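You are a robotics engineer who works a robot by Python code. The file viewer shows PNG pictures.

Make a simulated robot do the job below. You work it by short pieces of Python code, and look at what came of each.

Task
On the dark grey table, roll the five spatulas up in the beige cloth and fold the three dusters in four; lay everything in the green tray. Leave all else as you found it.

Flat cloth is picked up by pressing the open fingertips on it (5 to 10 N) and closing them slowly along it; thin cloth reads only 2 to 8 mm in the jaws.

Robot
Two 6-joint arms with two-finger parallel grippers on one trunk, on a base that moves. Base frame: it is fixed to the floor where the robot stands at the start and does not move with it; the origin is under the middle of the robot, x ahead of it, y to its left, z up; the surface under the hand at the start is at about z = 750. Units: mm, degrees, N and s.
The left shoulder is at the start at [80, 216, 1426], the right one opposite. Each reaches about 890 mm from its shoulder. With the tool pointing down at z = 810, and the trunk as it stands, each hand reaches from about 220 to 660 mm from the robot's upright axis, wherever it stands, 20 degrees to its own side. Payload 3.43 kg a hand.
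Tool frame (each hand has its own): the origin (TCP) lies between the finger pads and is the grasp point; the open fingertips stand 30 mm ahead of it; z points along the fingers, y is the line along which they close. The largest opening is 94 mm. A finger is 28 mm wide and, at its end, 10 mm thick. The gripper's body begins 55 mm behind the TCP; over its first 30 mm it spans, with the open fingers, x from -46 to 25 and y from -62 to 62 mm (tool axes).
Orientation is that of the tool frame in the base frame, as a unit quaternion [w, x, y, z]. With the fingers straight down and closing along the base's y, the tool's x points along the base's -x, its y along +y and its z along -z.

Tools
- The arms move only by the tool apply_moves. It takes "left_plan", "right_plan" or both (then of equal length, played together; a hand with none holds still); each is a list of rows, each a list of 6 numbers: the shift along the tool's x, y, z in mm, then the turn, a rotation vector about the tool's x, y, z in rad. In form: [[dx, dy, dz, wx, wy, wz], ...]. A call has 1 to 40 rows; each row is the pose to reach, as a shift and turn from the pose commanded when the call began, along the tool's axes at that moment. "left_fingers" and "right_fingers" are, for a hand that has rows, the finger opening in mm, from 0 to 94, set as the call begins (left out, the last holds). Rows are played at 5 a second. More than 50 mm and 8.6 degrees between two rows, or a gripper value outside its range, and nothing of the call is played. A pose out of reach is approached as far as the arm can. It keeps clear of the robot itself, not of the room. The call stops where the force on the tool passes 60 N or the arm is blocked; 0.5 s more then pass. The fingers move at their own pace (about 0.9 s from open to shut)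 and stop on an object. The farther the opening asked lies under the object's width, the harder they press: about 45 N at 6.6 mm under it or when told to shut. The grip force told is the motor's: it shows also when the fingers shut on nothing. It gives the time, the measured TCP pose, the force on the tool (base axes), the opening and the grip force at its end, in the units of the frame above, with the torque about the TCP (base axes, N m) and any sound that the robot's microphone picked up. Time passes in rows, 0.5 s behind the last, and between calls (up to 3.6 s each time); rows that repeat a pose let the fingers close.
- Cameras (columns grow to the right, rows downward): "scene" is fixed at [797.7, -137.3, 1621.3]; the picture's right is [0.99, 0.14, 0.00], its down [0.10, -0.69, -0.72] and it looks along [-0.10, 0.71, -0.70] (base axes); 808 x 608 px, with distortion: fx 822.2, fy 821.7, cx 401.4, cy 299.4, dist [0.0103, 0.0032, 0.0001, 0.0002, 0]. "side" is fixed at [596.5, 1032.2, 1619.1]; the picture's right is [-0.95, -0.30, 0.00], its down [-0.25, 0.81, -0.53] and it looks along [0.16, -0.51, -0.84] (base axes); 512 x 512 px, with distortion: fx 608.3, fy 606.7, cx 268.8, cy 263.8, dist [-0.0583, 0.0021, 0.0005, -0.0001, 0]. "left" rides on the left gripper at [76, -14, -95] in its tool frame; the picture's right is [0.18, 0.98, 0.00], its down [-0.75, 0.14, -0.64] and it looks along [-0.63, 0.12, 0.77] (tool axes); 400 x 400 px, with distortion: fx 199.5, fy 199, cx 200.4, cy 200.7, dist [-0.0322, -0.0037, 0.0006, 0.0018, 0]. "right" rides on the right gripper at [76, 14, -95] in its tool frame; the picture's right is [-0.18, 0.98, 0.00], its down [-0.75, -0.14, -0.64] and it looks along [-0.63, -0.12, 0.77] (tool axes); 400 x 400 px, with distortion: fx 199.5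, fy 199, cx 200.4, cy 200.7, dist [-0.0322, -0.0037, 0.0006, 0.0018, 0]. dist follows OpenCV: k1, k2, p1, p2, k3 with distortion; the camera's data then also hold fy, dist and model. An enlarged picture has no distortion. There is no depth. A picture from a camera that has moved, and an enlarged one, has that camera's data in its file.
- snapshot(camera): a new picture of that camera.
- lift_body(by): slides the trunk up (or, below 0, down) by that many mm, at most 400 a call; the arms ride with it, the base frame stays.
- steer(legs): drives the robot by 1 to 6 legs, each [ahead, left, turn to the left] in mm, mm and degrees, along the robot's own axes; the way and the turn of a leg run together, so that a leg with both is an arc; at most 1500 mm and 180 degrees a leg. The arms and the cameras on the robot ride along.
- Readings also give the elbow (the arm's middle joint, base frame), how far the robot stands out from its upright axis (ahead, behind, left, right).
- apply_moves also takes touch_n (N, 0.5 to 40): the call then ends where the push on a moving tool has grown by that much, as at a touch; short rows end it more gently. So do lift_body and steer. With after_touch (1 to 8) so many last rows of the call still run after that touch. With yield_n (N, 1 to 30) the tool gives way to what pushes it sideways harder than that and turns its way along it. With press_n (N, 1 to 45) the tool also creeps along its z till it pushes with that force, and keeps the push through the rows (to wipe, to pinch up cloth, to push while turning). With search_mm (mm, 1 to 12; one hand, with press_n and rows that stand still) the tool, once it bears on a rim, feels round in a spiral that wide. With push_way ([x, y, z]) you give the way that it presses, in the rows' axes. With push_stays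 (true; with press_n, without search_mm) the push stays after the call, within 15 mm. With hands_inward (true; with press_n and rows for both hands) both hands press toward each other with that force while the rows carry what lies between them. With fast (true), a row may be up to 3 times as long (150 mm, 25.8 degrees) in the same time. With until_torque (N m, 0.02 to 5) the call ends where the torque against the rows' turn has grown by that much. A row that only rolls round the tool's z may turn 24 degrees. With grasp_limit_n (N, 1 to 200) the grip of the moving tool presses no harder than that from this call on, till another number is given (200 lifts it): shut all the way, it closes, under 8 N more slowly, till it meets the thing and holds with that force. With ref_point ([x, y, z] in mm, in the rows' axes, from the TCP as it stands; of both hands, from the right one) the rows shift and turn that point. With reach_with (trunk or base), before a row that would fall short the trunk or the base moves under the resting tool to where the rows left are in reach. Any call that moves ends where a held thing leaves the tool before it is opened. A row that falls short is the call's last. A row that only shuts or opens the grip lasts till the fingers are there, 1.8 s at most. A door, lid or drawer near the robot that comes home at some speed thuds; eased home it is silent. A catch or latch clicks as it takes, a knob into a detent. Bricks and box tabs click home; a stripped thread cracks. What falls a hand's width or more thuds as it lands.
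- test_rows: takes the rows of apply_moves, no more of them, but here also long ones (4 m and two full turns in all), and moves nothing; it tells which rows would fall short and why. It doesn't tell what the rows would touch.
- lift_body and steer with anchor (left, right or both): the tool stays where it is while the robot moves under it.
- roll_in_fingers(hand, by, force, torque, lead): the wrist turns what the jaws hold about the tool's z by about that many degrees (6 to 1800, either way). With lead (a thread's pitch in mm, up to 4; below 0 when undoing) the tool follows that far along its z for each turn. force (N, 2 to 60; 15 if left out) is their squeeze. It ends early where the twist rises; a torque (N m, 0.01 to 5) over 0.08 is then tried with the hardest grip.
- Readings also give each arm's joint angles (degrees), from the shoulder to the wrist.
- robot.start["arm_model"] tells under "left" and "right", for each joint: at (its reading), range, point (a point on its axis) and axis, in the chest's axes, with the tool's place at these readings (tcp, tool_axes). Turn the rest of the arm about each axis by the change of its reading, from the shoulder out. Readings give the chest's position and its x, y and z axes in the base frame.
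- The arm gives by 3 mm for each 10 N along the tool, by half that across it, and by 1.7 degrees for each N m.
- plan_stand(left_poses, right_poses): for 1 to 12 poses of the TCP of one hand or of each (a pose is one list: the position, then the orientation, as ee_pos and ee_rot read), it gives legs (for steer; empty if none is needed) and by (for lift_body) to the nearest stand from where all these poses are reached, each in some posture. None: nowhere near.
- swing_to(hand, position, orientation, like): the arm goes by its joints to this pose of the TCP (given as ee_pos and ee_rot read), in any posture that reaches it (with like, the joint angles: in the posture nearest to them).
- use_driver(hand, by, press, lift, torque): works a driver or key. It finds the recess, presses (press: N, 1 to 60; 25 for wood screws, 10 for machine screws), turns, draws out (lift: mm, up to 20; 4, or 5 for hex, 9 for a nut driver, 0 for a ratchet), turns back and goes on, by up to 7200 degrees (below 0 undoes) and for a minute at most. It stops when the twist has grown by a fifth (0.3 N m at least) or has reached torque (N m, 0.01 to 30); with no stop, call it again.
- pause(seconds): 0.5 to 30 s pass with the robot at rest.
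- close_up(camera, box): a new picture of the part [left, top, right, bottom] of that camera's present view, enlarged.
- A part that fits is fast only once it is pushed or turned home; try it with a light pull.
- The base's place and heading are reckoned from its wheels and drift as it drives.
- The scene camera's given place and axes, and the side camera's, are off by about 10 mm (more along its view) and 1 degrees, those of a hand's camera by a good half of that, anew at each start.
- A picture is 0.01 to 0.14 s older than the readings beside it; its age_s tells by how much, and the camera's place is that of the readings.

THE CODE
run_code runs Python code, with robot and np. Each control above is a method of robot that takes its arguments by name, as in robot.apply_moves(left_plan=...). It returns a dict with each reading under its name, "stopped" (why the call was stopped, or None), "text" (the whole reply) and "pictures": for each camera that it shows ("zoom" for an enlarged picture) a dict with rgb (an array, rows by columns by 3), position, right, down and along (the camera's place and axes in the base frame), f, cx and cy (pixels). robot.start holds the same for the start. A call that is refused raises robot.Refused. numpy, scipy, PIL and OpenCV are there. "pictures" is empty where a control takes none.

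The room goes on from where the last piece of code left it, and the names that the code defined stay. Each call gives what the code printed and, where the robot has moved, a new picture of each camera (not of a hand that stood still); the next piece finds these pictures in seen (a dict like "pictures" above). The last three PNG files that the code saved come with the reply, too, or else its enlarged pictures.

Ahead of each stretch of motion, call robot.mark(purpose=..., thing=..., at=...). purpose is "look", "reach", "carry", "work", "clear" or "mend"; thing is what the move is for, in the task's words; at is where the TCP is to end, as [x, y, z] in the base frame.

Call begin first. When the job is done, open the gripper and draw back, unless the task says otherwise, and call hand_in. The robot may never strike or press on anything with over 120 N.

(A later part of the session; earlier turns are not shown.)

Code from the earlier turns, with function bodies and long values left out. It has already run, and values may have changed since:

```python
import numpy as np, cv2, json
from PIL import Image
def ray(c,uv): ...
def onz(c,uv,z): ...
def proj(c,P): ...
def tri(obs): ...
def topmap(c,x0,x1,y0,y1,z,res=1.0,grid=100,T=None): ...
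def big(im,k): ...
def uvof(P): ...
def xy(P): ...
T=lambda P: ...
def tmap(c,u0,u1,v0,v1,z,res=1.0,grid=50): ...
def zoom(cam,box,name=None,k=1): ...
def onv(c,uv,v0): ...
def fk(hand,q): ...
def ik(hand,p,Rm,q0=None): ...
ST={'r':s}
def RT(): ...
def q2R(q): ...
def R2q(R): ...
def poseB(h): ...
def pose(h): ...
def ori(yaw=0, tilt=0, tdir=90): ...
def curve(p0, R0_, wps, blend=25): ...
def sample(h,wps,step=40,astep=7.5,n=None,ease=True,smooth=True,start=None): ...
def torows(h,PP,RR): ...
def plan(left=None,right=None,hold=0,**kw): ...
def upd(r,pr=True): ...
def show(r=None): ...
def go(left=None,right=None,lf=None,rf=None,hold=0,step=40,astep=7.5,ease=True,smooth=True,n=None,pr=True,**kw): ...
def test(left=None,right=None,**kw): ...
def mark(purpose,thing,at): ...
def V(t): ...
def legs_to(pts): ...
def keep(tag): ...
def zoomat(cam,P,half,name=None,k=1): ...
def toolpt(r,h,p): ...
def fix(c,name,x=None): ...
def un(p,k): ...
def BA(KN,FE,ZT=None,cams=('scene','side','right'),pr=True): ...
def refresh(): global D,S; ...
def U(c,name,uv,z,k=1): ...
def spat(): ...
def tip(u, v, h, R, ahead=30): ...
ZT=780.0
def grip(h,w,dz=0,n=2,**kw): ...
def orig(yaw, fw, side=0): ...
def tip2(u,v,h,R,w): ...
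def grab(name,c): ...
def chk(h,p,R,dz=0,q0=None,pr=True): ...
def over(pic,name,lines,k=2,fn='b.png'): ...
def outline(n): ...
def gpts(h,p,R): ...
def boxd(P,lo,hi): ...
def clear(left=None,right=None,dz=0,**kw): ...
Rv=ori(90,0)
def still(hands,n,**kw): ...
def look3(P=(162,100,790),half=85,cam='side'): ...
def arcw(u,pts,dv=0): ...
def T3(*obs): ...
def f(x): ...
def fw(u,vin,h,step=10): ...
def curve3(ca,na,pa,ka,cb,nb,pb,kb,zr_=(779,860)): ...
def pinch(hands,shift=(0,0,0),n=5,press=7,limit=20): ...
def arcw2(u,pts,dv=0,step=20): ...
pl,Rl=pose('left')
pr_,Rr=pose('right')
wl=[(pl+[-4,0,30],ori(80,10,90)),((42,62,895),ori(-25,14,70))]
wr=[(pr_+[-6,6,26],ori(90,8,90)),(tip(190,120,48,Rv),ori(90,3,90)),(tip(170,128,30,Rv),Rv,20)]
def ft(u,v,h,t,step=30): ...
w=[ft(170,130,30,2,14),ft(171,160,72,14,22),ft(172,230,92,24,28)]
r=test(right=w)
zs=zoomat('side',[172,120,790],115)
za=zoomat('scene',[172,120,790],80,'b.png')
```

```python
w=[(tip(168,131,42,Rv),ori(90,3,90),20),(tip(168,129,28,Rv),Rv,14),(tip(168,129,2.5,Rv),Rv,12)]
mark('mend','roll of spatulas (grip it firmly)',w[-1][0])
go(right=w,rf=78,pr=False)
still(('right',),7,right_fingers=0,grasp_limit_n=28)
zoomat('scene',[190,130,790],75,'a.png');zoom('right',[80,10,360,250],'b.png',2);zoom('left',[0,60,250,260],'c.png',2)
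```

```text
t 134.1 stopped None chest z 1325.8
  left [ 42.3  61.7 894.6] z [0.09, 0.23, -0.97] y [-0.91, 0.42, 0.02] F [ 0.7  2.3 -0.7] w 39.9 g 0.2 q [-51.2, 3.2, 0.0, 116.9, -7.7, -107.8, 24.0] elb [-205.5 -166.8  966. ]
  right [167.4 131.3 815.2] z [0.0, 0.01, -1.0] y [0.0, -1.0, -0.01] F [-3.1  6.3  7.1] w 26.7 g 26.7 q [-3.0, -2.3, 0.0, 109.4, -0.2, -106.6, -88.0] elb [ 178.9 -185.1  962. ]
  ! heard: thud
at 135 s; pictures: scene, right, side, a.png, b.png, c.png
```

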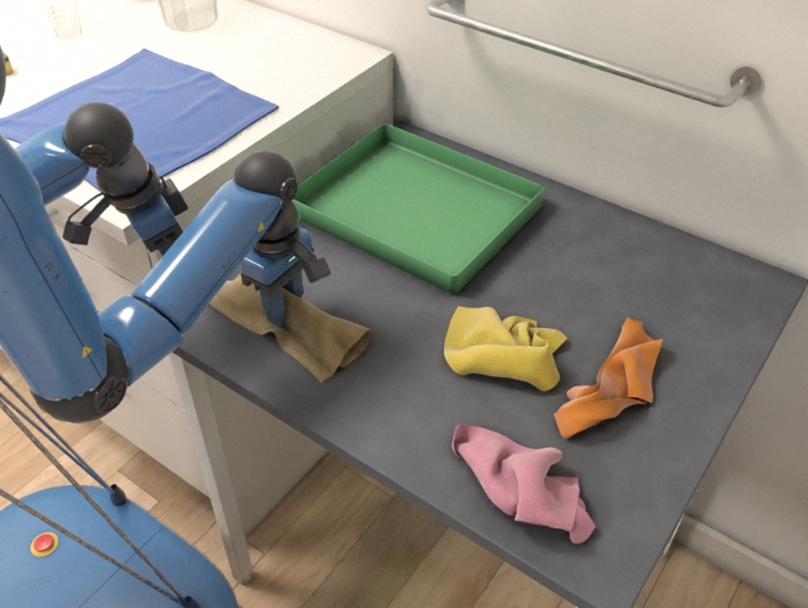

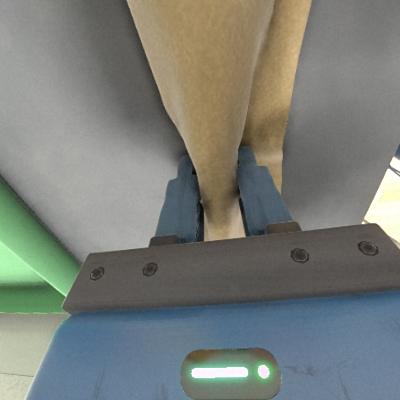

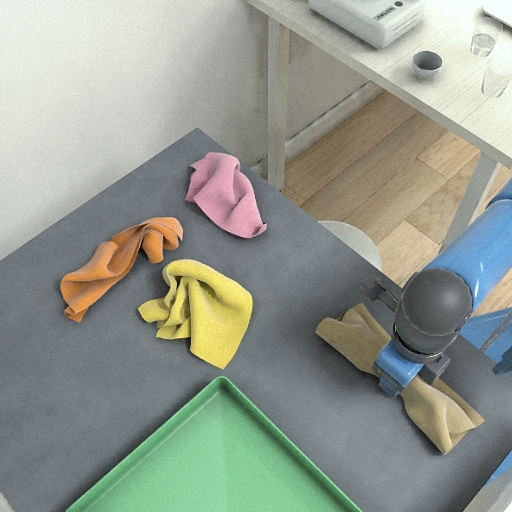

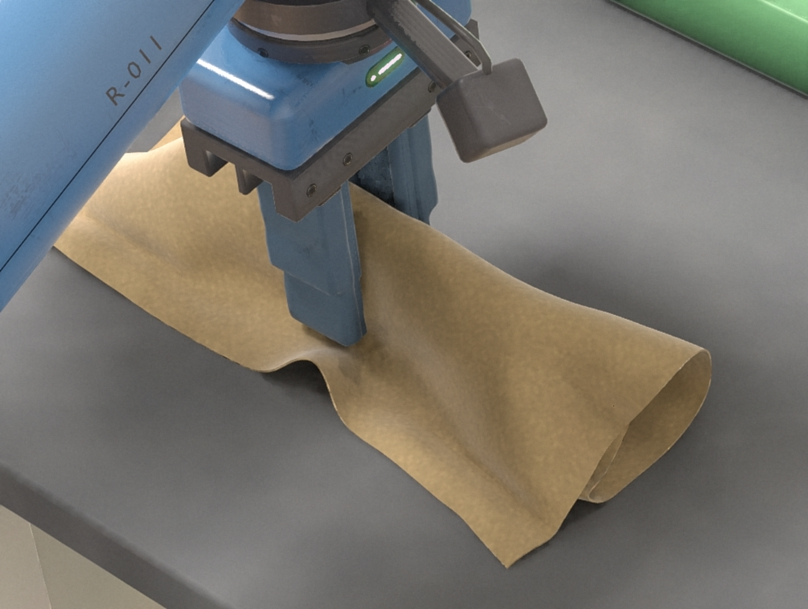

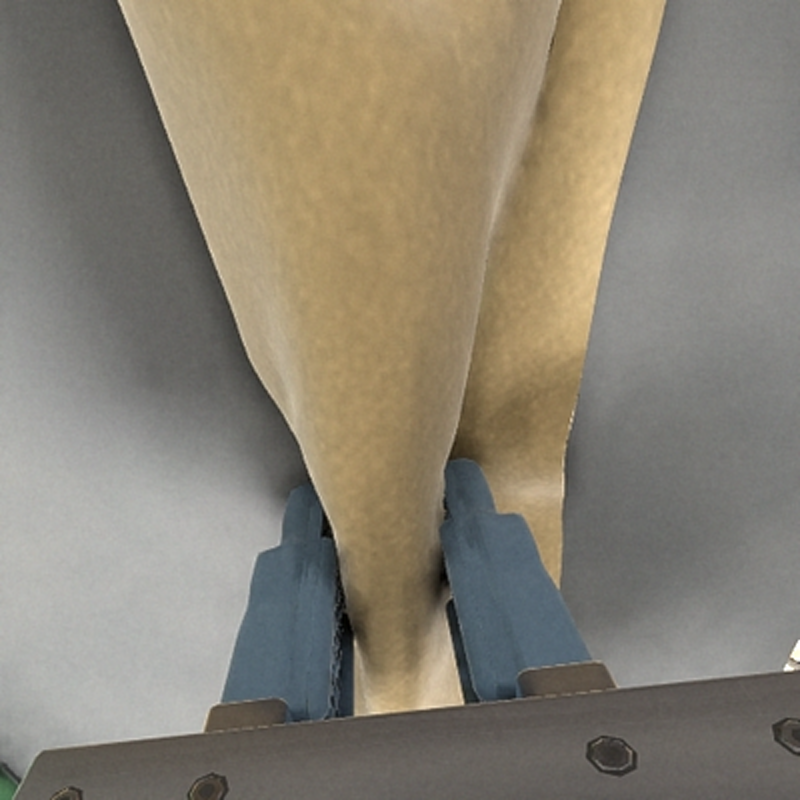

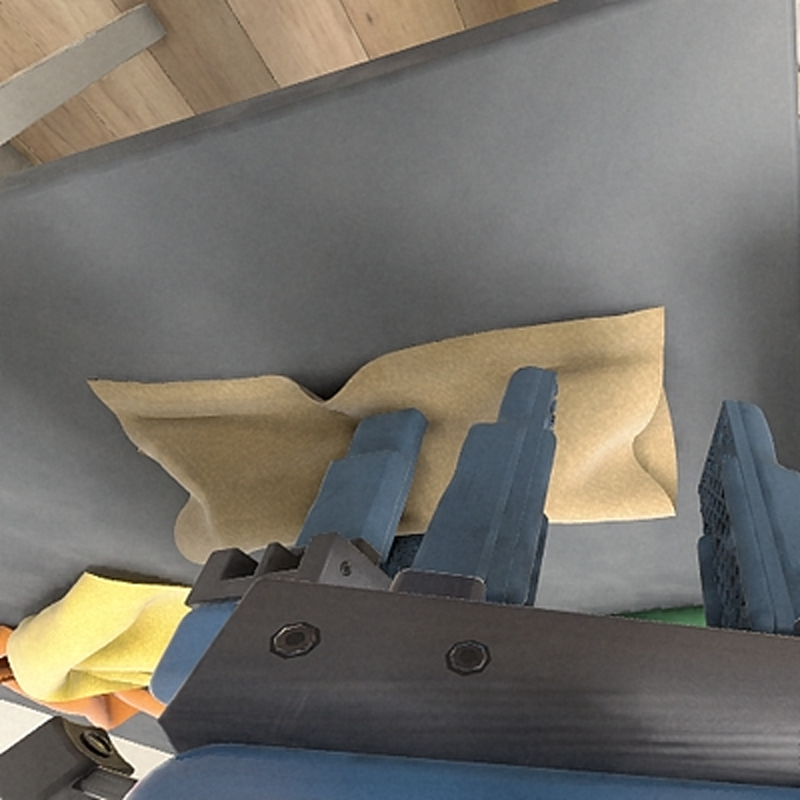

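```python
w=[ft(168,131,16,0,5),ft(168,133,40,4,10)]
mark('carry','roll of spatulas',ft(172,360,12,20)[0])
go(right=w,ease=False)
zoomat('scene',[190,130,810],75,'a.png');zoom('right',[80,10,360,250],'b.png',2);zoom('left',[0,60,250,260],'c.png',2)
```

```text
t 136.7 stopped None chest z 1325.8
  left [ 42.5  61.9 894.7] z [0.09, 0.23, -0.97] y [-0.91, 0.42, 0.02] F [ 0.4  2.  -0.8] w 39.9 g 0.1 q [-51.2, 3.3, 0.0, 116.9, -7.7, -107.8, 24.0] elb [-205.5 -166.8  966. ]
  right [168.6 128.5 847.5] z [-0.0, 0.05, -1.0] y [-0.0, -1.0, -0.05] F [-1.4  1.5 -3.2] w 24.1 g 23.7 q [-2.7, -3.0, 0.0, 116.1, 0.0, -109.9, -87.8] elb [ 179.1 -189.6  962. ]
at 137 s; pictures: scene, right, side, a.png, b.png, c.png
```

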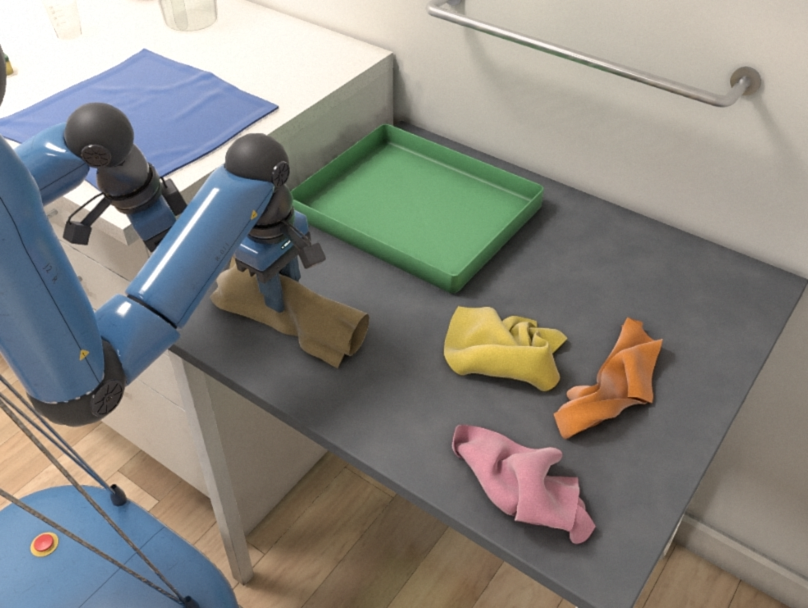

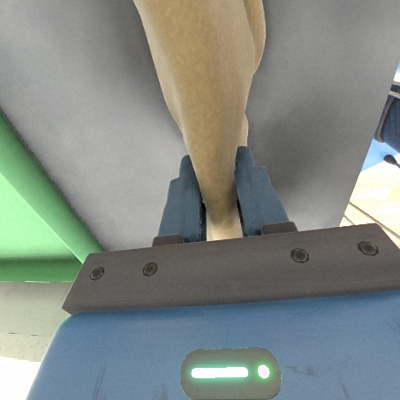

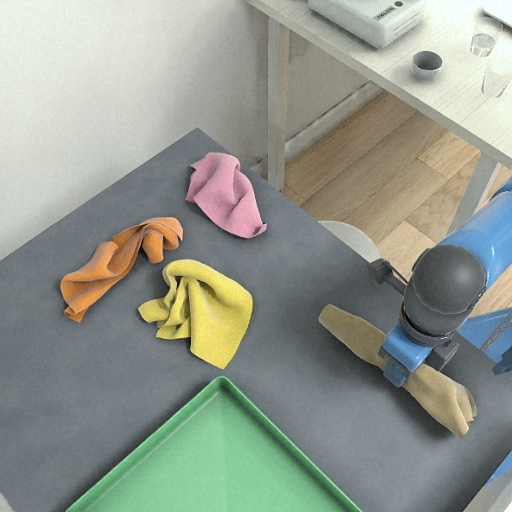

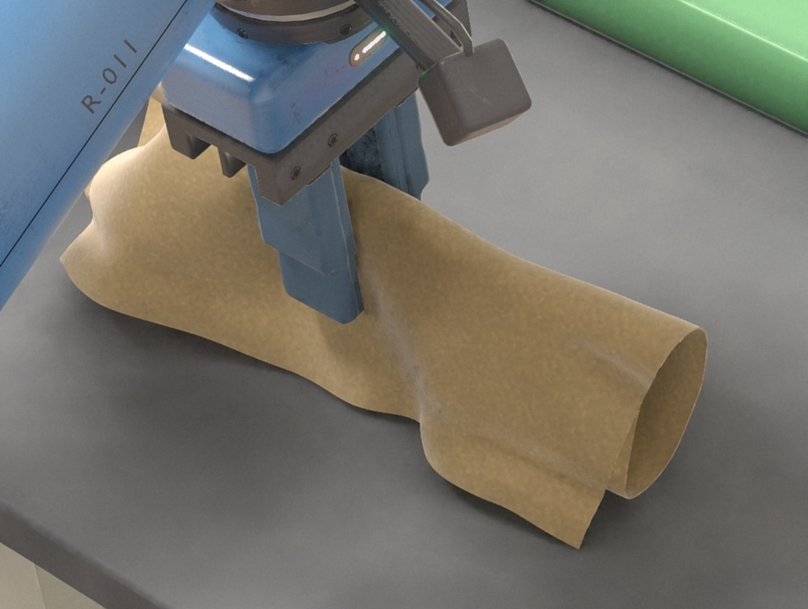

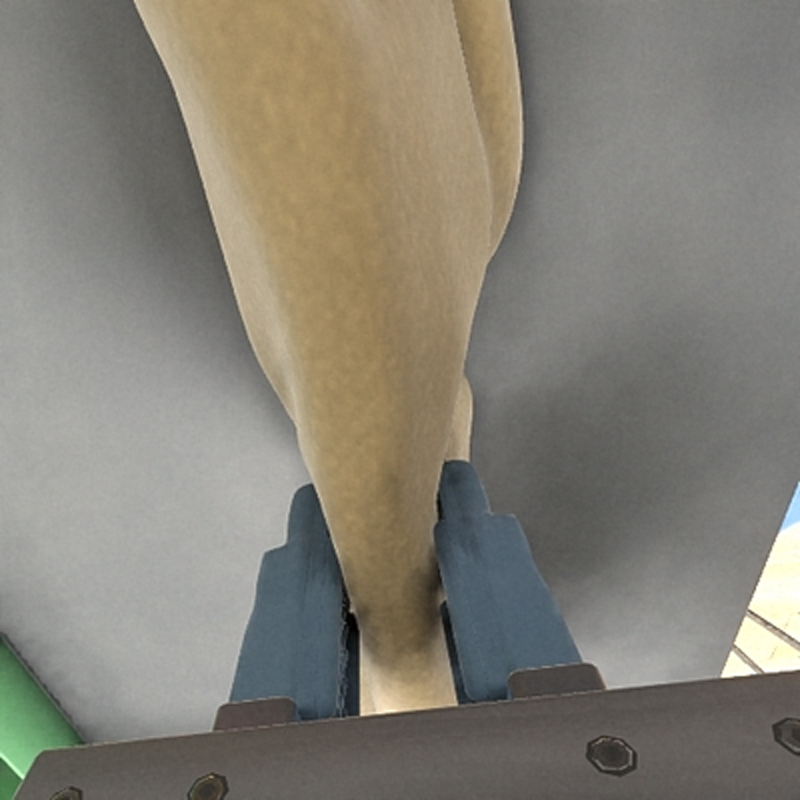

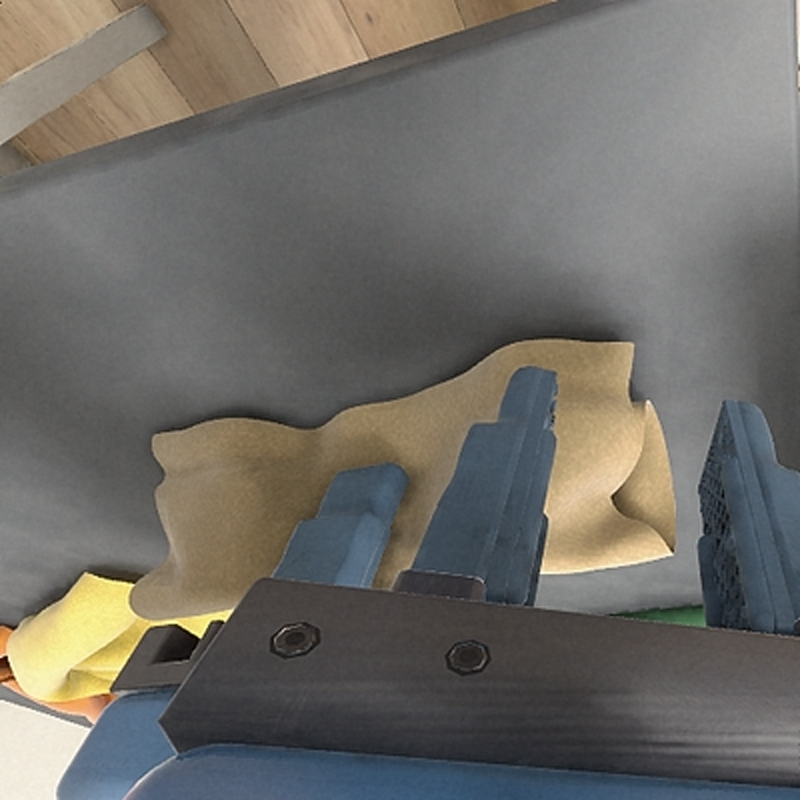

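```python
w=[ft(170,185,85,14,28),ft(172,310,100,19,36),ft(173,425,72,21,32),ft(173,440,40,21,20)]
clear(right=w);r=test(right=w)
if 'short' not in r['text']:
    go(right=w)
    zoomat('scene',[180,430,810],80,'a.png');zoom('right',[80,10,360,250],'b.png',2);zoom('side',[150,380,420,512],'c.png',1.6)
```

```text
{'right ik': 0, 'right j6': -110, 'right j7': 89, 'right table': 90, 'arms': 36}
every row is in reach
t 140.1 stopped None chest z 1325.8
  left [ 42.5  61.9 894.5] z [0.09, 0.23, -0.97] y [-0.91, 0.42, 0.02] F [ 0.4  2.1 -0.8] w 39.9 g 0.0 q [-51.2, 3.2, 0.0, 116.9, -7.7, -107.8, 24.0] elb [-205.5 -166.8  966. ]
  right [172.3 429.7 849.7] z [-0.01, 0.36, -0.93] y [0.0, -0.93, -0.36] F [-3.   1.1 -0.6] w 14.9 g 24.6 q [-1.4, 35.9, 0.0, 58.4, 0.0, -73.0, -89.5] elb [ 177.7   35.1 1054. ]
at 140 s; pictures: scene, right, side, a.png, b.png, c.png
```

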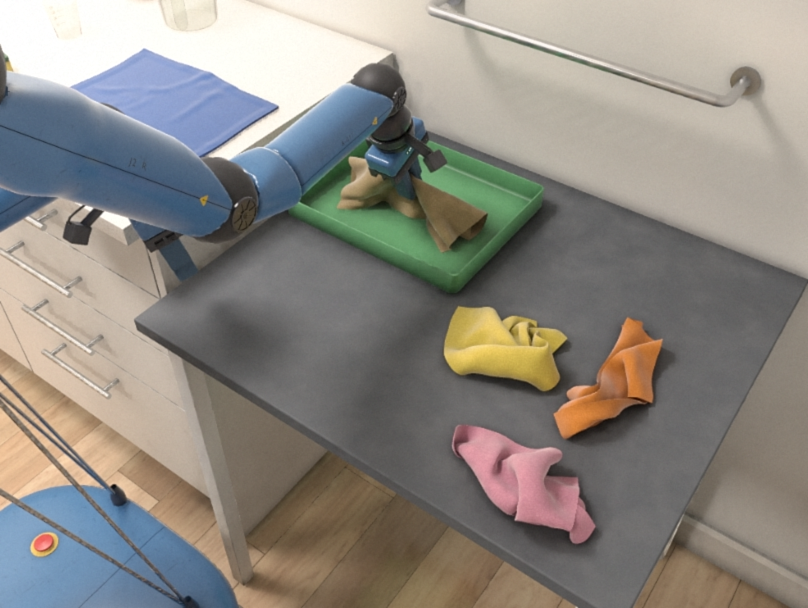

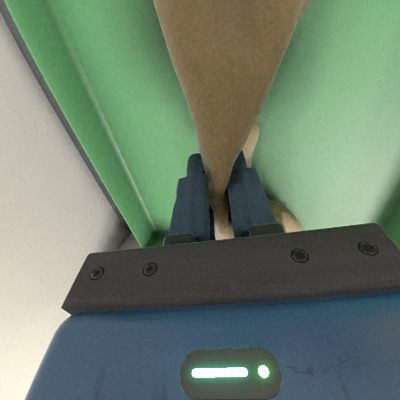

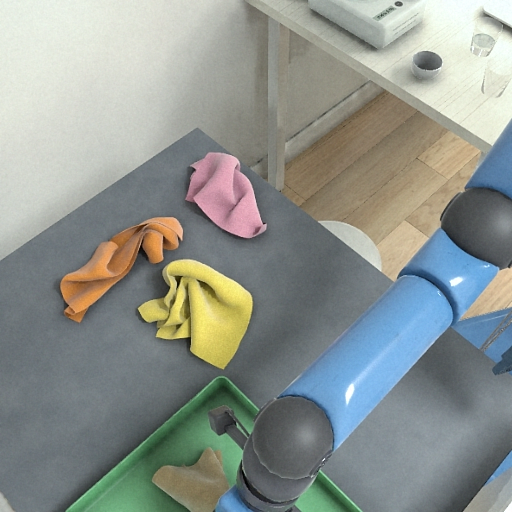

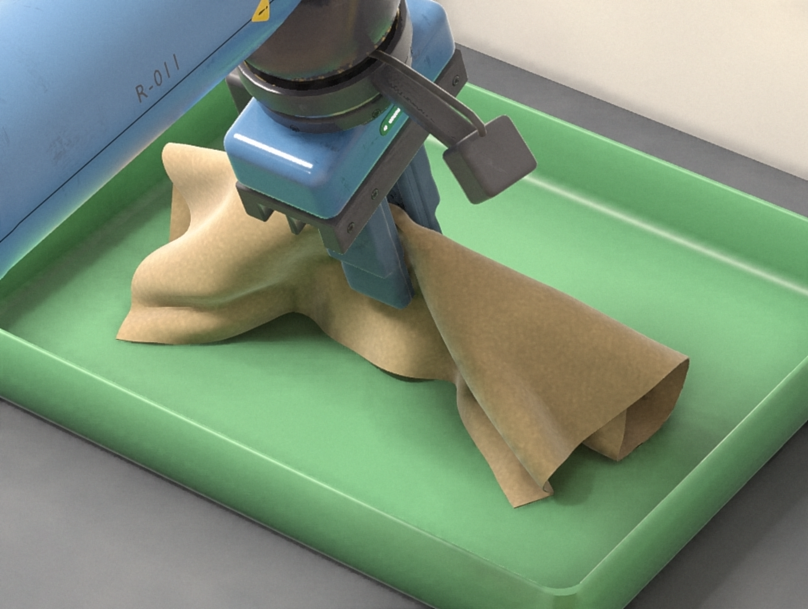

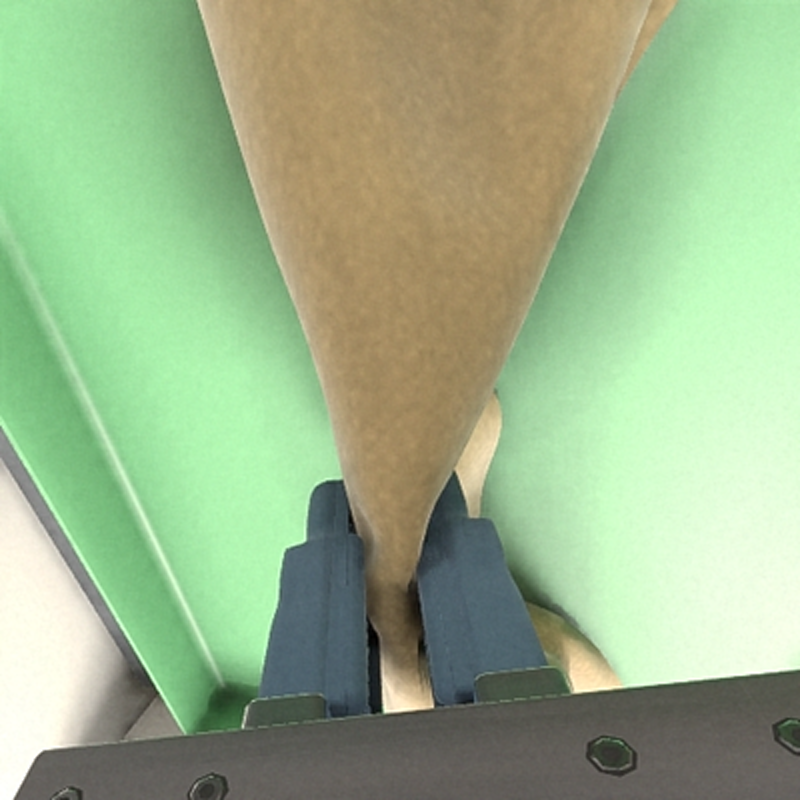

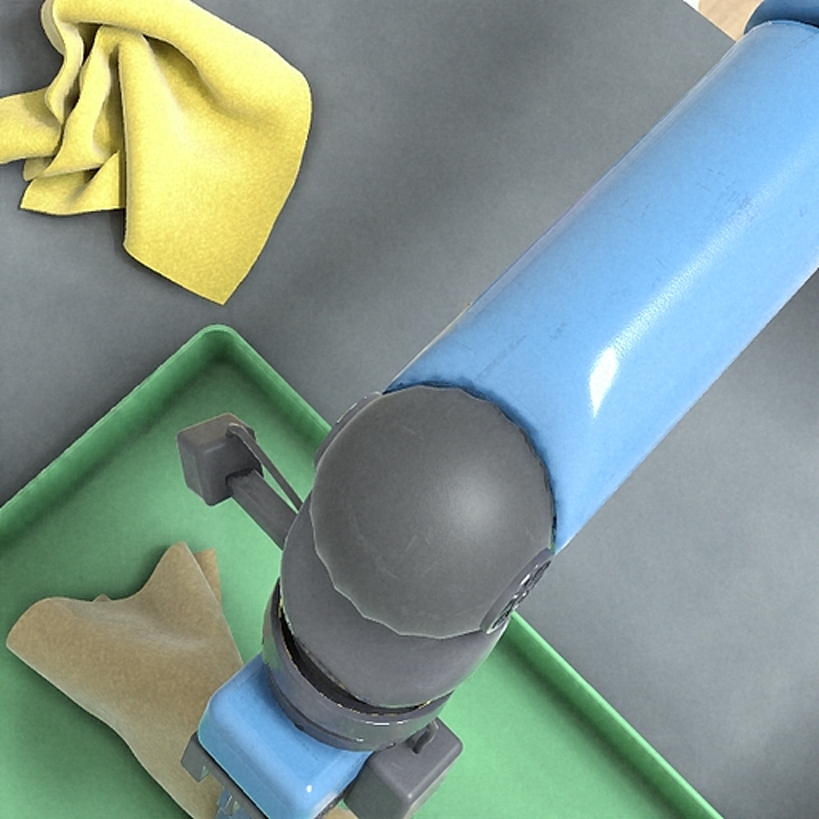

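```python
show()
za=zoom('scene',[400,175,510,265],'a.png');zb=zoom('scene',[320,145,430,230],'b.png');zs=zoom('side',[130,412,250,512],'c.png',1.6)
```

```text
t 140.1 stopped None chest z 1325.8
  left [ 42.5  61.9 894.5] z [0.09, 0.23, -0.97] y [-0.91, 0.42, 0.02] F [ 0.4  2.1 -0.8] w 39.9 g 0.0 q [-51.2, 3.2, 0.0, 116.9, -7.7, -107.8, 24.0] elb [-205.5 -166.8  966. ]
  right [172.3 429.7 849.7] z [-0.01, 0.36, -0.93] y [0.0, -0.93, -0.36] F [-3.   1.1 -0.6] w 14.9 g 24.6 q [-1.4, 35.9, 0.0, 58.4, 0.0, -73.0, -89.5] elb [ 177.7   35.1 1054. ]
at 140 s; pictures: a.png, b.png, c.png
```

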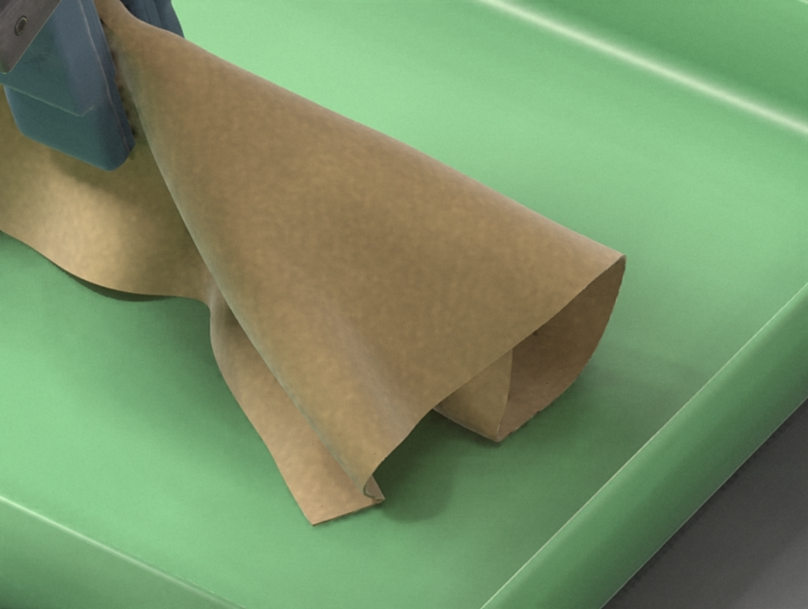

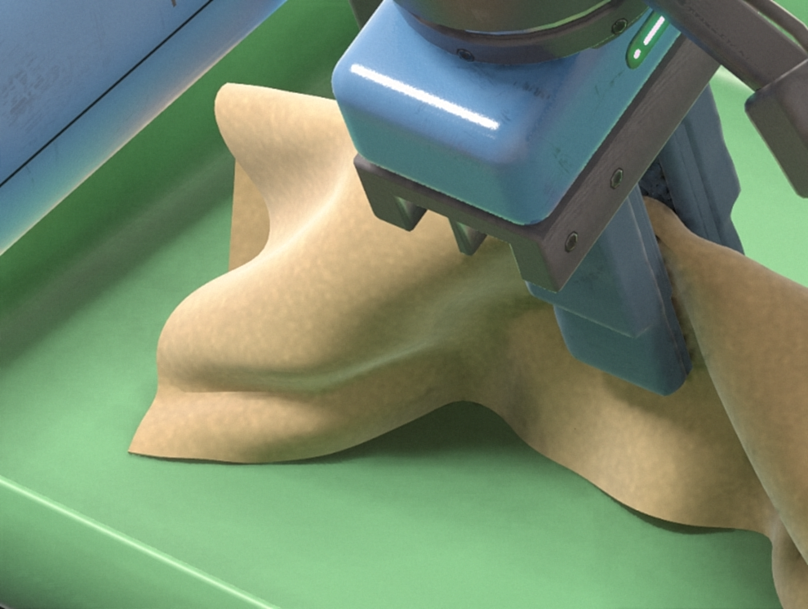

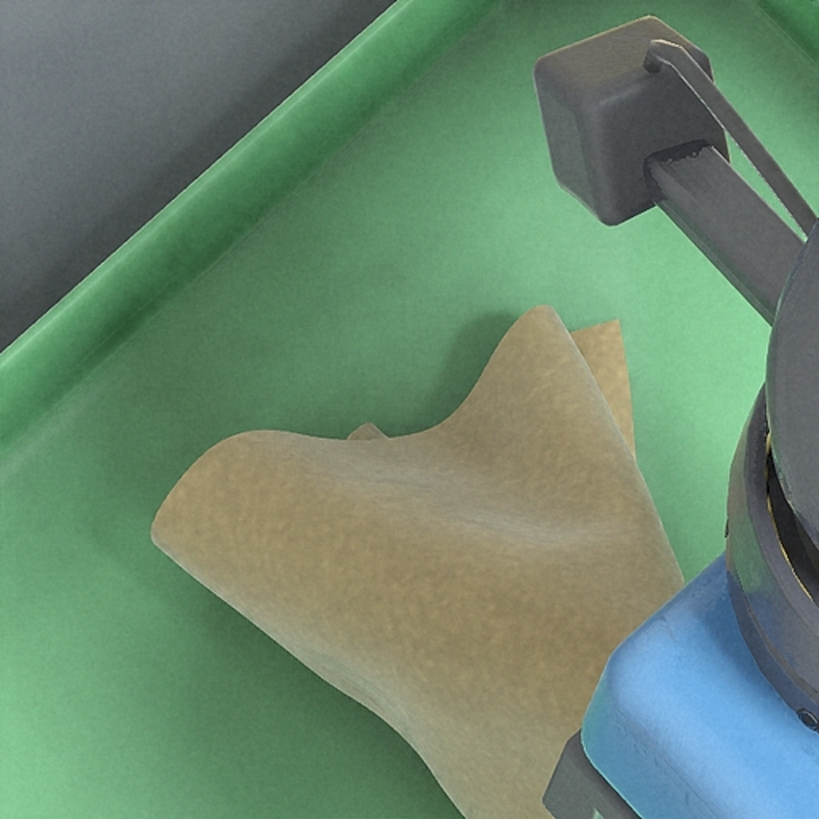

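```python
w=[ft(173,452,58,20,16),ft(173,470,72,20,16)]
w2=[ft(173,445,56,19,16),ft(173,415,42,18,16)]
r=test(right=w+w2)
if 'short' not in r['text']:
    mark('work','roll of spatulas (roll it onto its tail)',ft(172,362,16,18)[0])
    go(right=w+w2)
    zoomat('scene',[180,410,810],80,'a.png');zoom('right',[80,10,360,250],'b.png',2);zoom('side',[150,380,420,512],'c.png',1.6)
```

```text
every row is in reach
t 142.2 stopped None chest z 1325.8
  left [ 42.5  61.7 894.7] z [0.09, 0.23, -0.97] y [-0.91, 0.42, 0.02] F [ 0.7  1.9 -0.8] w 39.9 g 0.0 q [-51.2, 3.2, 0.0, 116.9, -7.7, -107.8, 24.0] elb [-205.5 -166.8  966. ]
  right [173.3 405.7 850.6] z [-0.0, 0.32, -0.95] y [-0.0, -0.95, -0.32] F [-2.6  0.2 -0.1] w 14.5 g 24.4 q [-1.4, 33.0, 0.0, 64.2, -0.3, -78.8, -89.2] elb [ 177.4   21.2 1042. ]
at 142 s; pictures: scene, right, side, a.png, b.png, c.png
```

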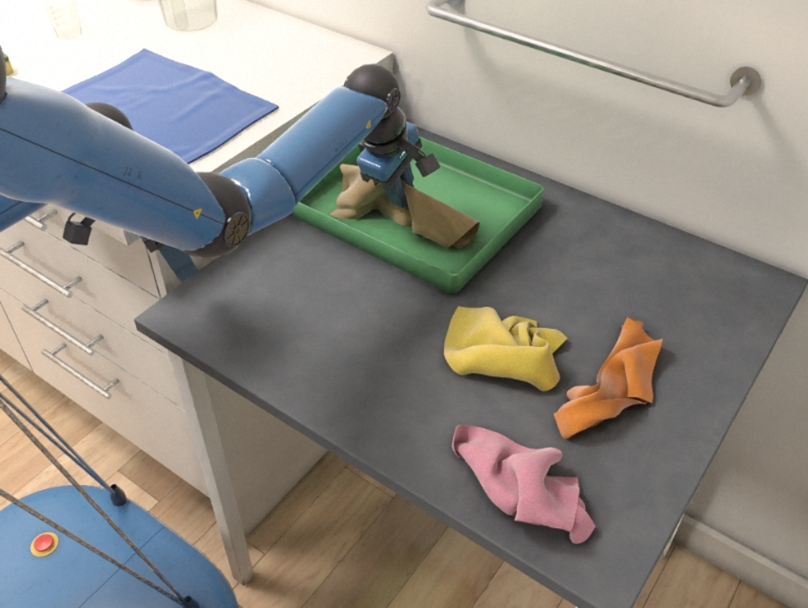

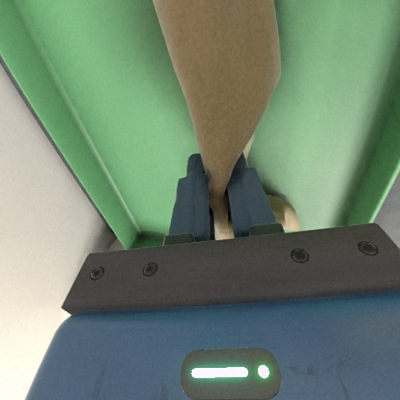

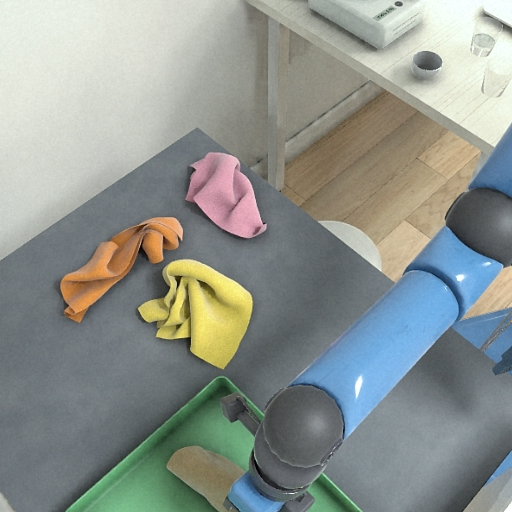

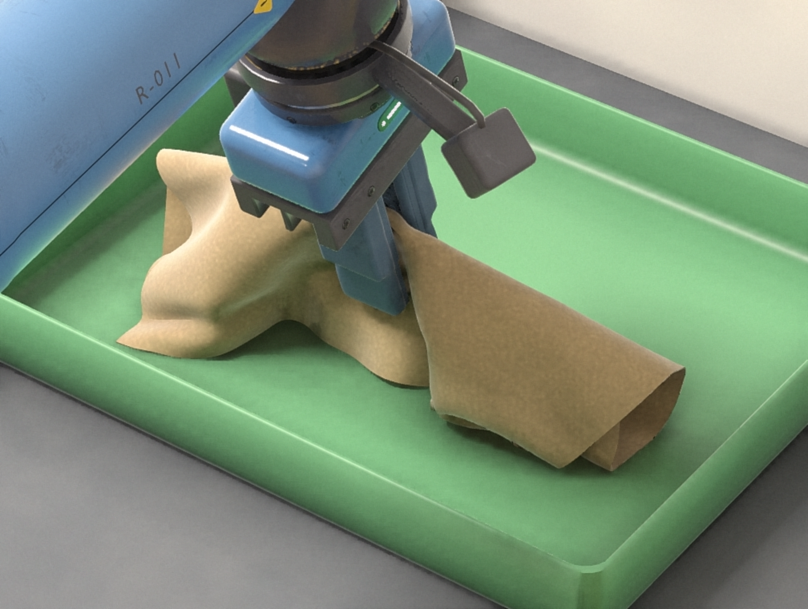

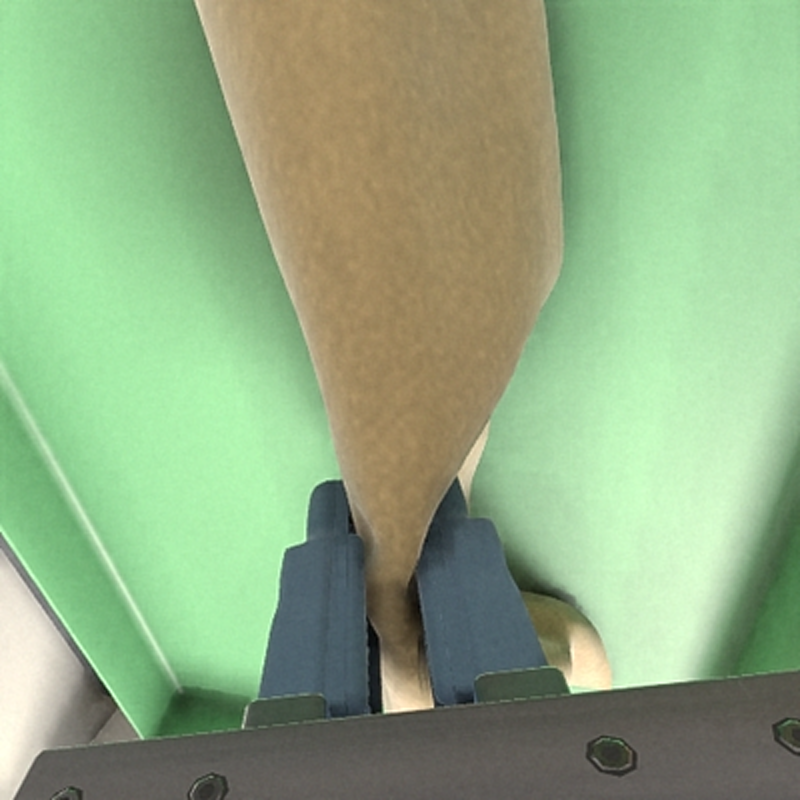

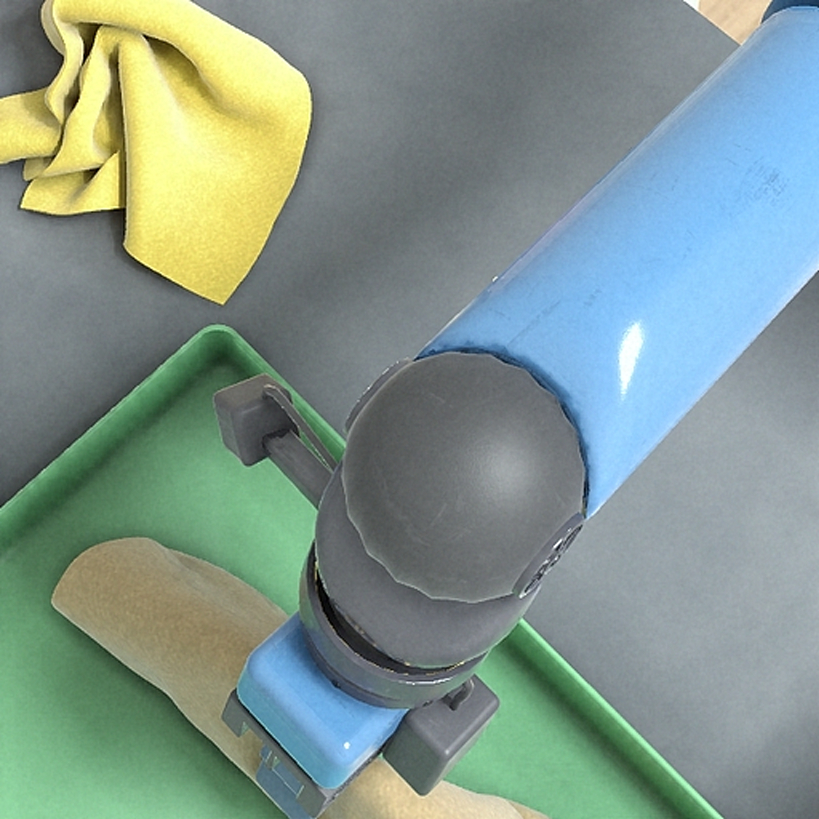

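```python
za=zoomat('scene',[180,410,810],80)
print(U(za,'scene',[(118,342),(205,358),(290,320),(410,385),(612,470)],783))
w=[ft(173,398,35,19,10),ft(173,380,29,20,10)]
go(right=w)
za=zoomat('scene',[180,390,800],80,'a.png');zoom('right',[80,10,360,250],'b.png',2);zoom('side',[150,380,420,512],'c.png',1.6)
```

```text
[[ 74.5 346.5 783. ]
 [111.4 359.8 783. ]
 [125.1 401.9 783. ]
 [192.7 396.2 783. ]
 [291.6 400.  783. ]]
t 143.6 stopped None chest z 1325.8
  left [ 42.4  61.5 894.7] z [0.09, 0.23, -0.97] y [-0.91, 0.42, 0.02] F [ 0.5  1.9 -0.8] w 39.9 g 0.0 q [-51.2, 3.2, 0.0, 116.9, -7.7, -107.8, 24.0] elb [-205.5 -166.8  966. ]
  right [172.9 369.7 837.9] z [0.01, 0.34, -0.94] y [0.0, -0.94, -0.34] F [-2.1  1.7 -0.2] w 14.9 g 24.9 q [-1.7, 25.3, 0.0, 74.3, -0.8, -79.9, -89.1] elb [ 177.   -19.1 1014. ]
at 145 s; pictures: scene, right, side, a.png, b.png, c.png
```

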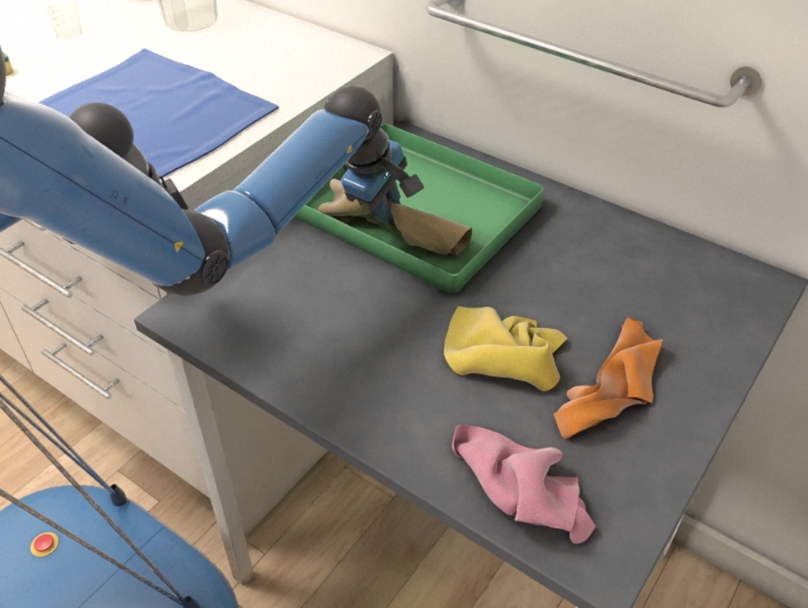

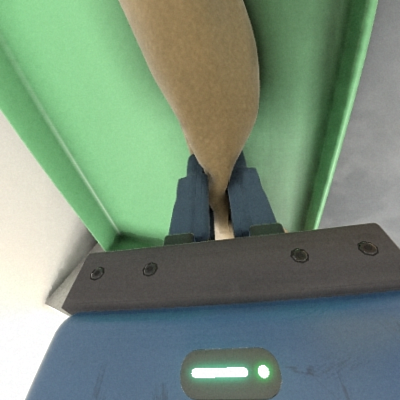

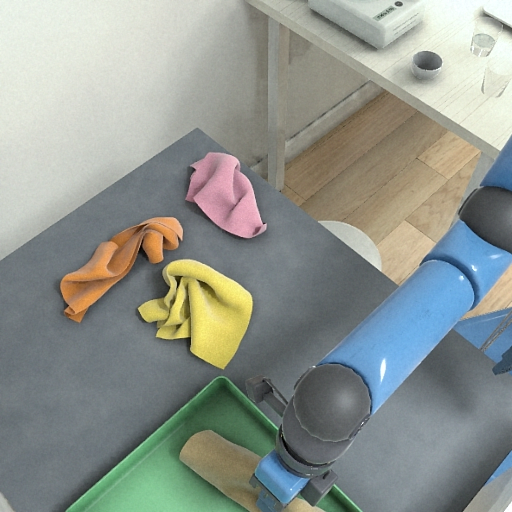

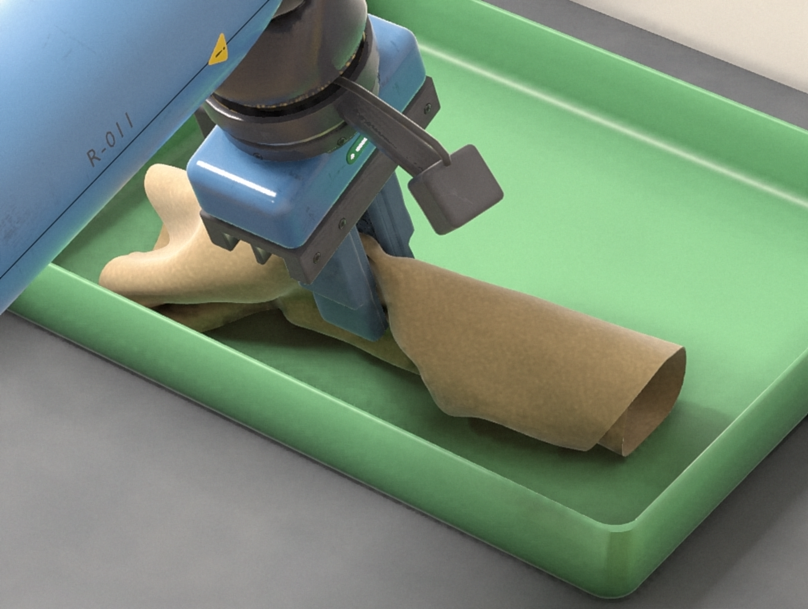

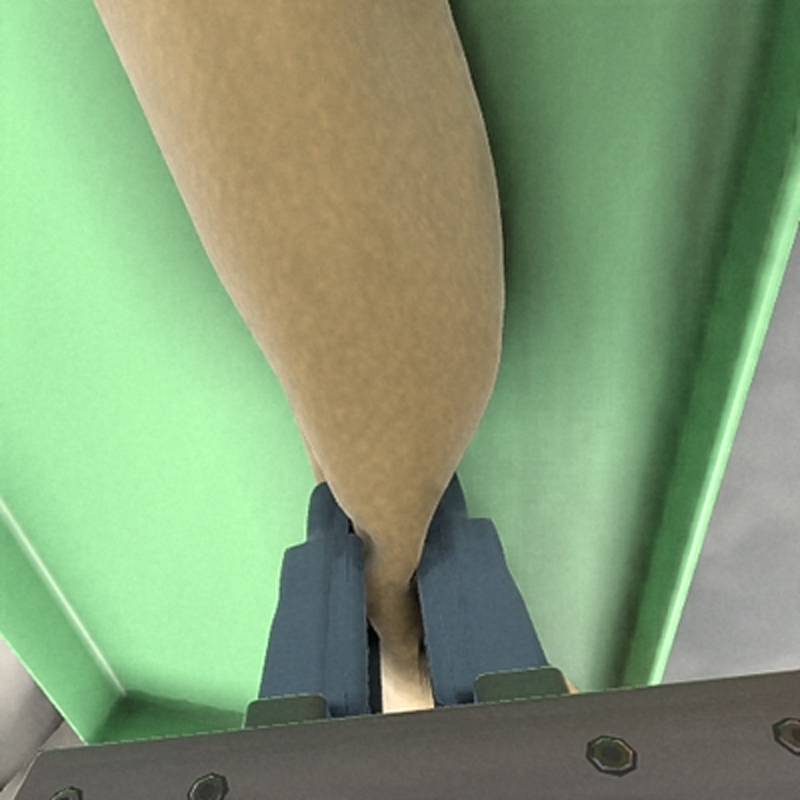

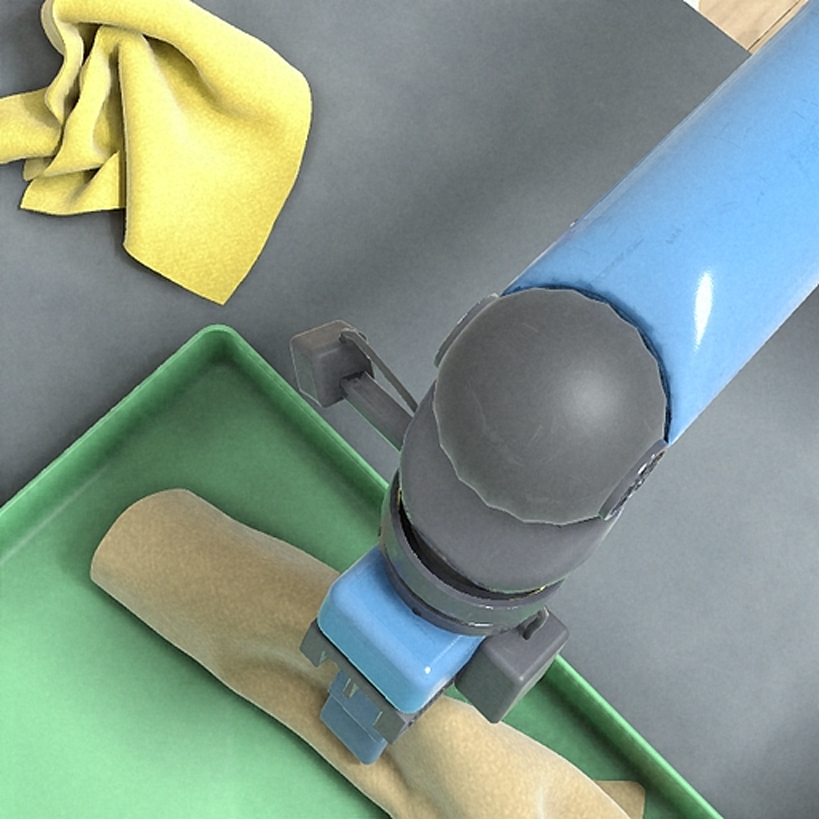

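```python
go(right=[ft(173,364,24,17,10),ft(173,354,19,13,10)])
za=zoomat('scene',[180,370,800],80,'a.png')
if ST['r']['stopped'] is None and abs(ST['r']['right_wrist_force'][2])<8:
    mark('clear','roll of spatulas',[173,345,900])
    still(('right',),3,right_fingers=38)
    za=zoomat('scene',[180,370,800],80,'b.png');zoom('side',[150,380,420,512],'c.png',1.6)
```

```text
t 147.3 stopped None chest z 1325.8
  left [ 42.3  61.  894.8] z [0.09, 0.23, -0.97] y [-0.91, 0.42, 0.02] F [ 0.4  2.3 -1.1] w 39.9 g 0.1 q [-51.2, 3.2, 0.0, 116.9, -7.7, -107.7, 24.0] elb [-205.5 -166.8  966. ]
  right [173.2 348.2 832.6] z [-0.0, 0.24, -0.97] y [-0.0, -0.97, -0.24] F [-1.9  2.2  8.8] w 14.9 g 24.3 q [-1.4, 25.2, 0.0, 74.6, 0.2, -85.9, -89.2] elb [ 178.3  -19.5 1014. ]
at 147 s; pictures: scene, right, side, a.png
```

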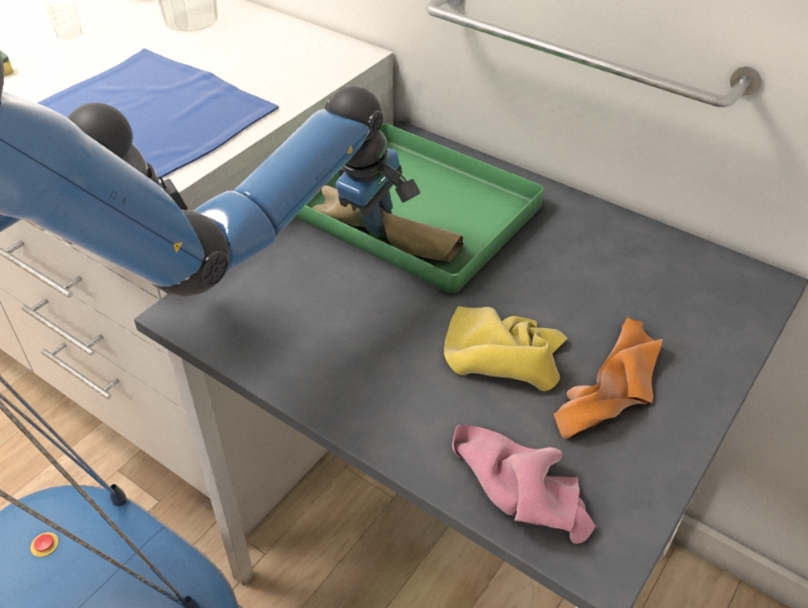

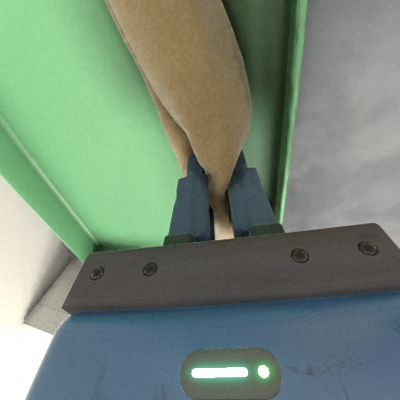

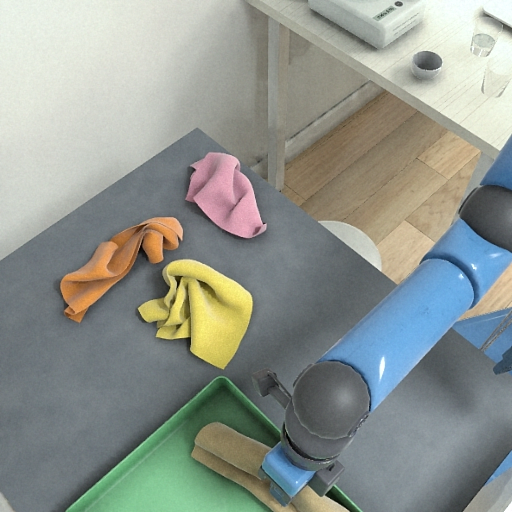

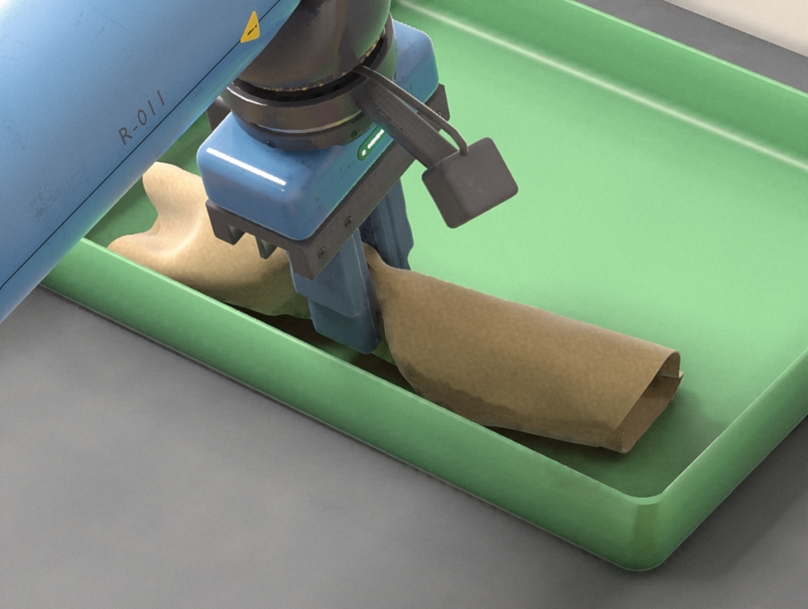

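```python
mark('clear','roll of spatulas',[300,250,900])
p,R=pose('right')
go(right=[(p+[0,1,1],R)],n=1,hold=2,rf=38,pr=False)
w=[(p+[0,0,45],R,20),((215,300,915),ori(70,14,90),35),((300,215,915),ori(30,12,90),35)]
clear(right=w);r=test(right=w)
if 'short' not in r['text']:
    go(right=w)
    za=zoomat('scene',[180,370,800],80,'a.png');zs=zoom('side',[170,380,400,512],'b.png',1.7)
```

```text
{'right ik': 0, 'right j6': -111, 'right j7': 89, 'right table': 89, 'arms': 36}
every row is in reach
t 151.4 stopped None chest z 1325.8
  left [ 42.5  61.7 894.6] z [0.09, 0.23, -0.97] y [-0.91, 0.42, 0.02] F [ 0.1  2.3 -0.8] w 39.9 g 0.0 q [-51.2, 3.2, 0.0, 116.9, -7.7, -107.8, 24.0] elb [-205.5 -166.8  966. ]
  right [299.8 214.8 915.4] z [0.0, 0.21, -0.98] y [-0.86, -0.49, -0.11] F [-0.5  1.9  1.1] w 37.6 g 0.1 q [16.8, 11.6, 0.0, 110.6, 3.8, -110.7, -46.0] elb [ 213.4 -103.   978. ]
at 151 s; pictures: scene, right, side, a.png, b.png
```

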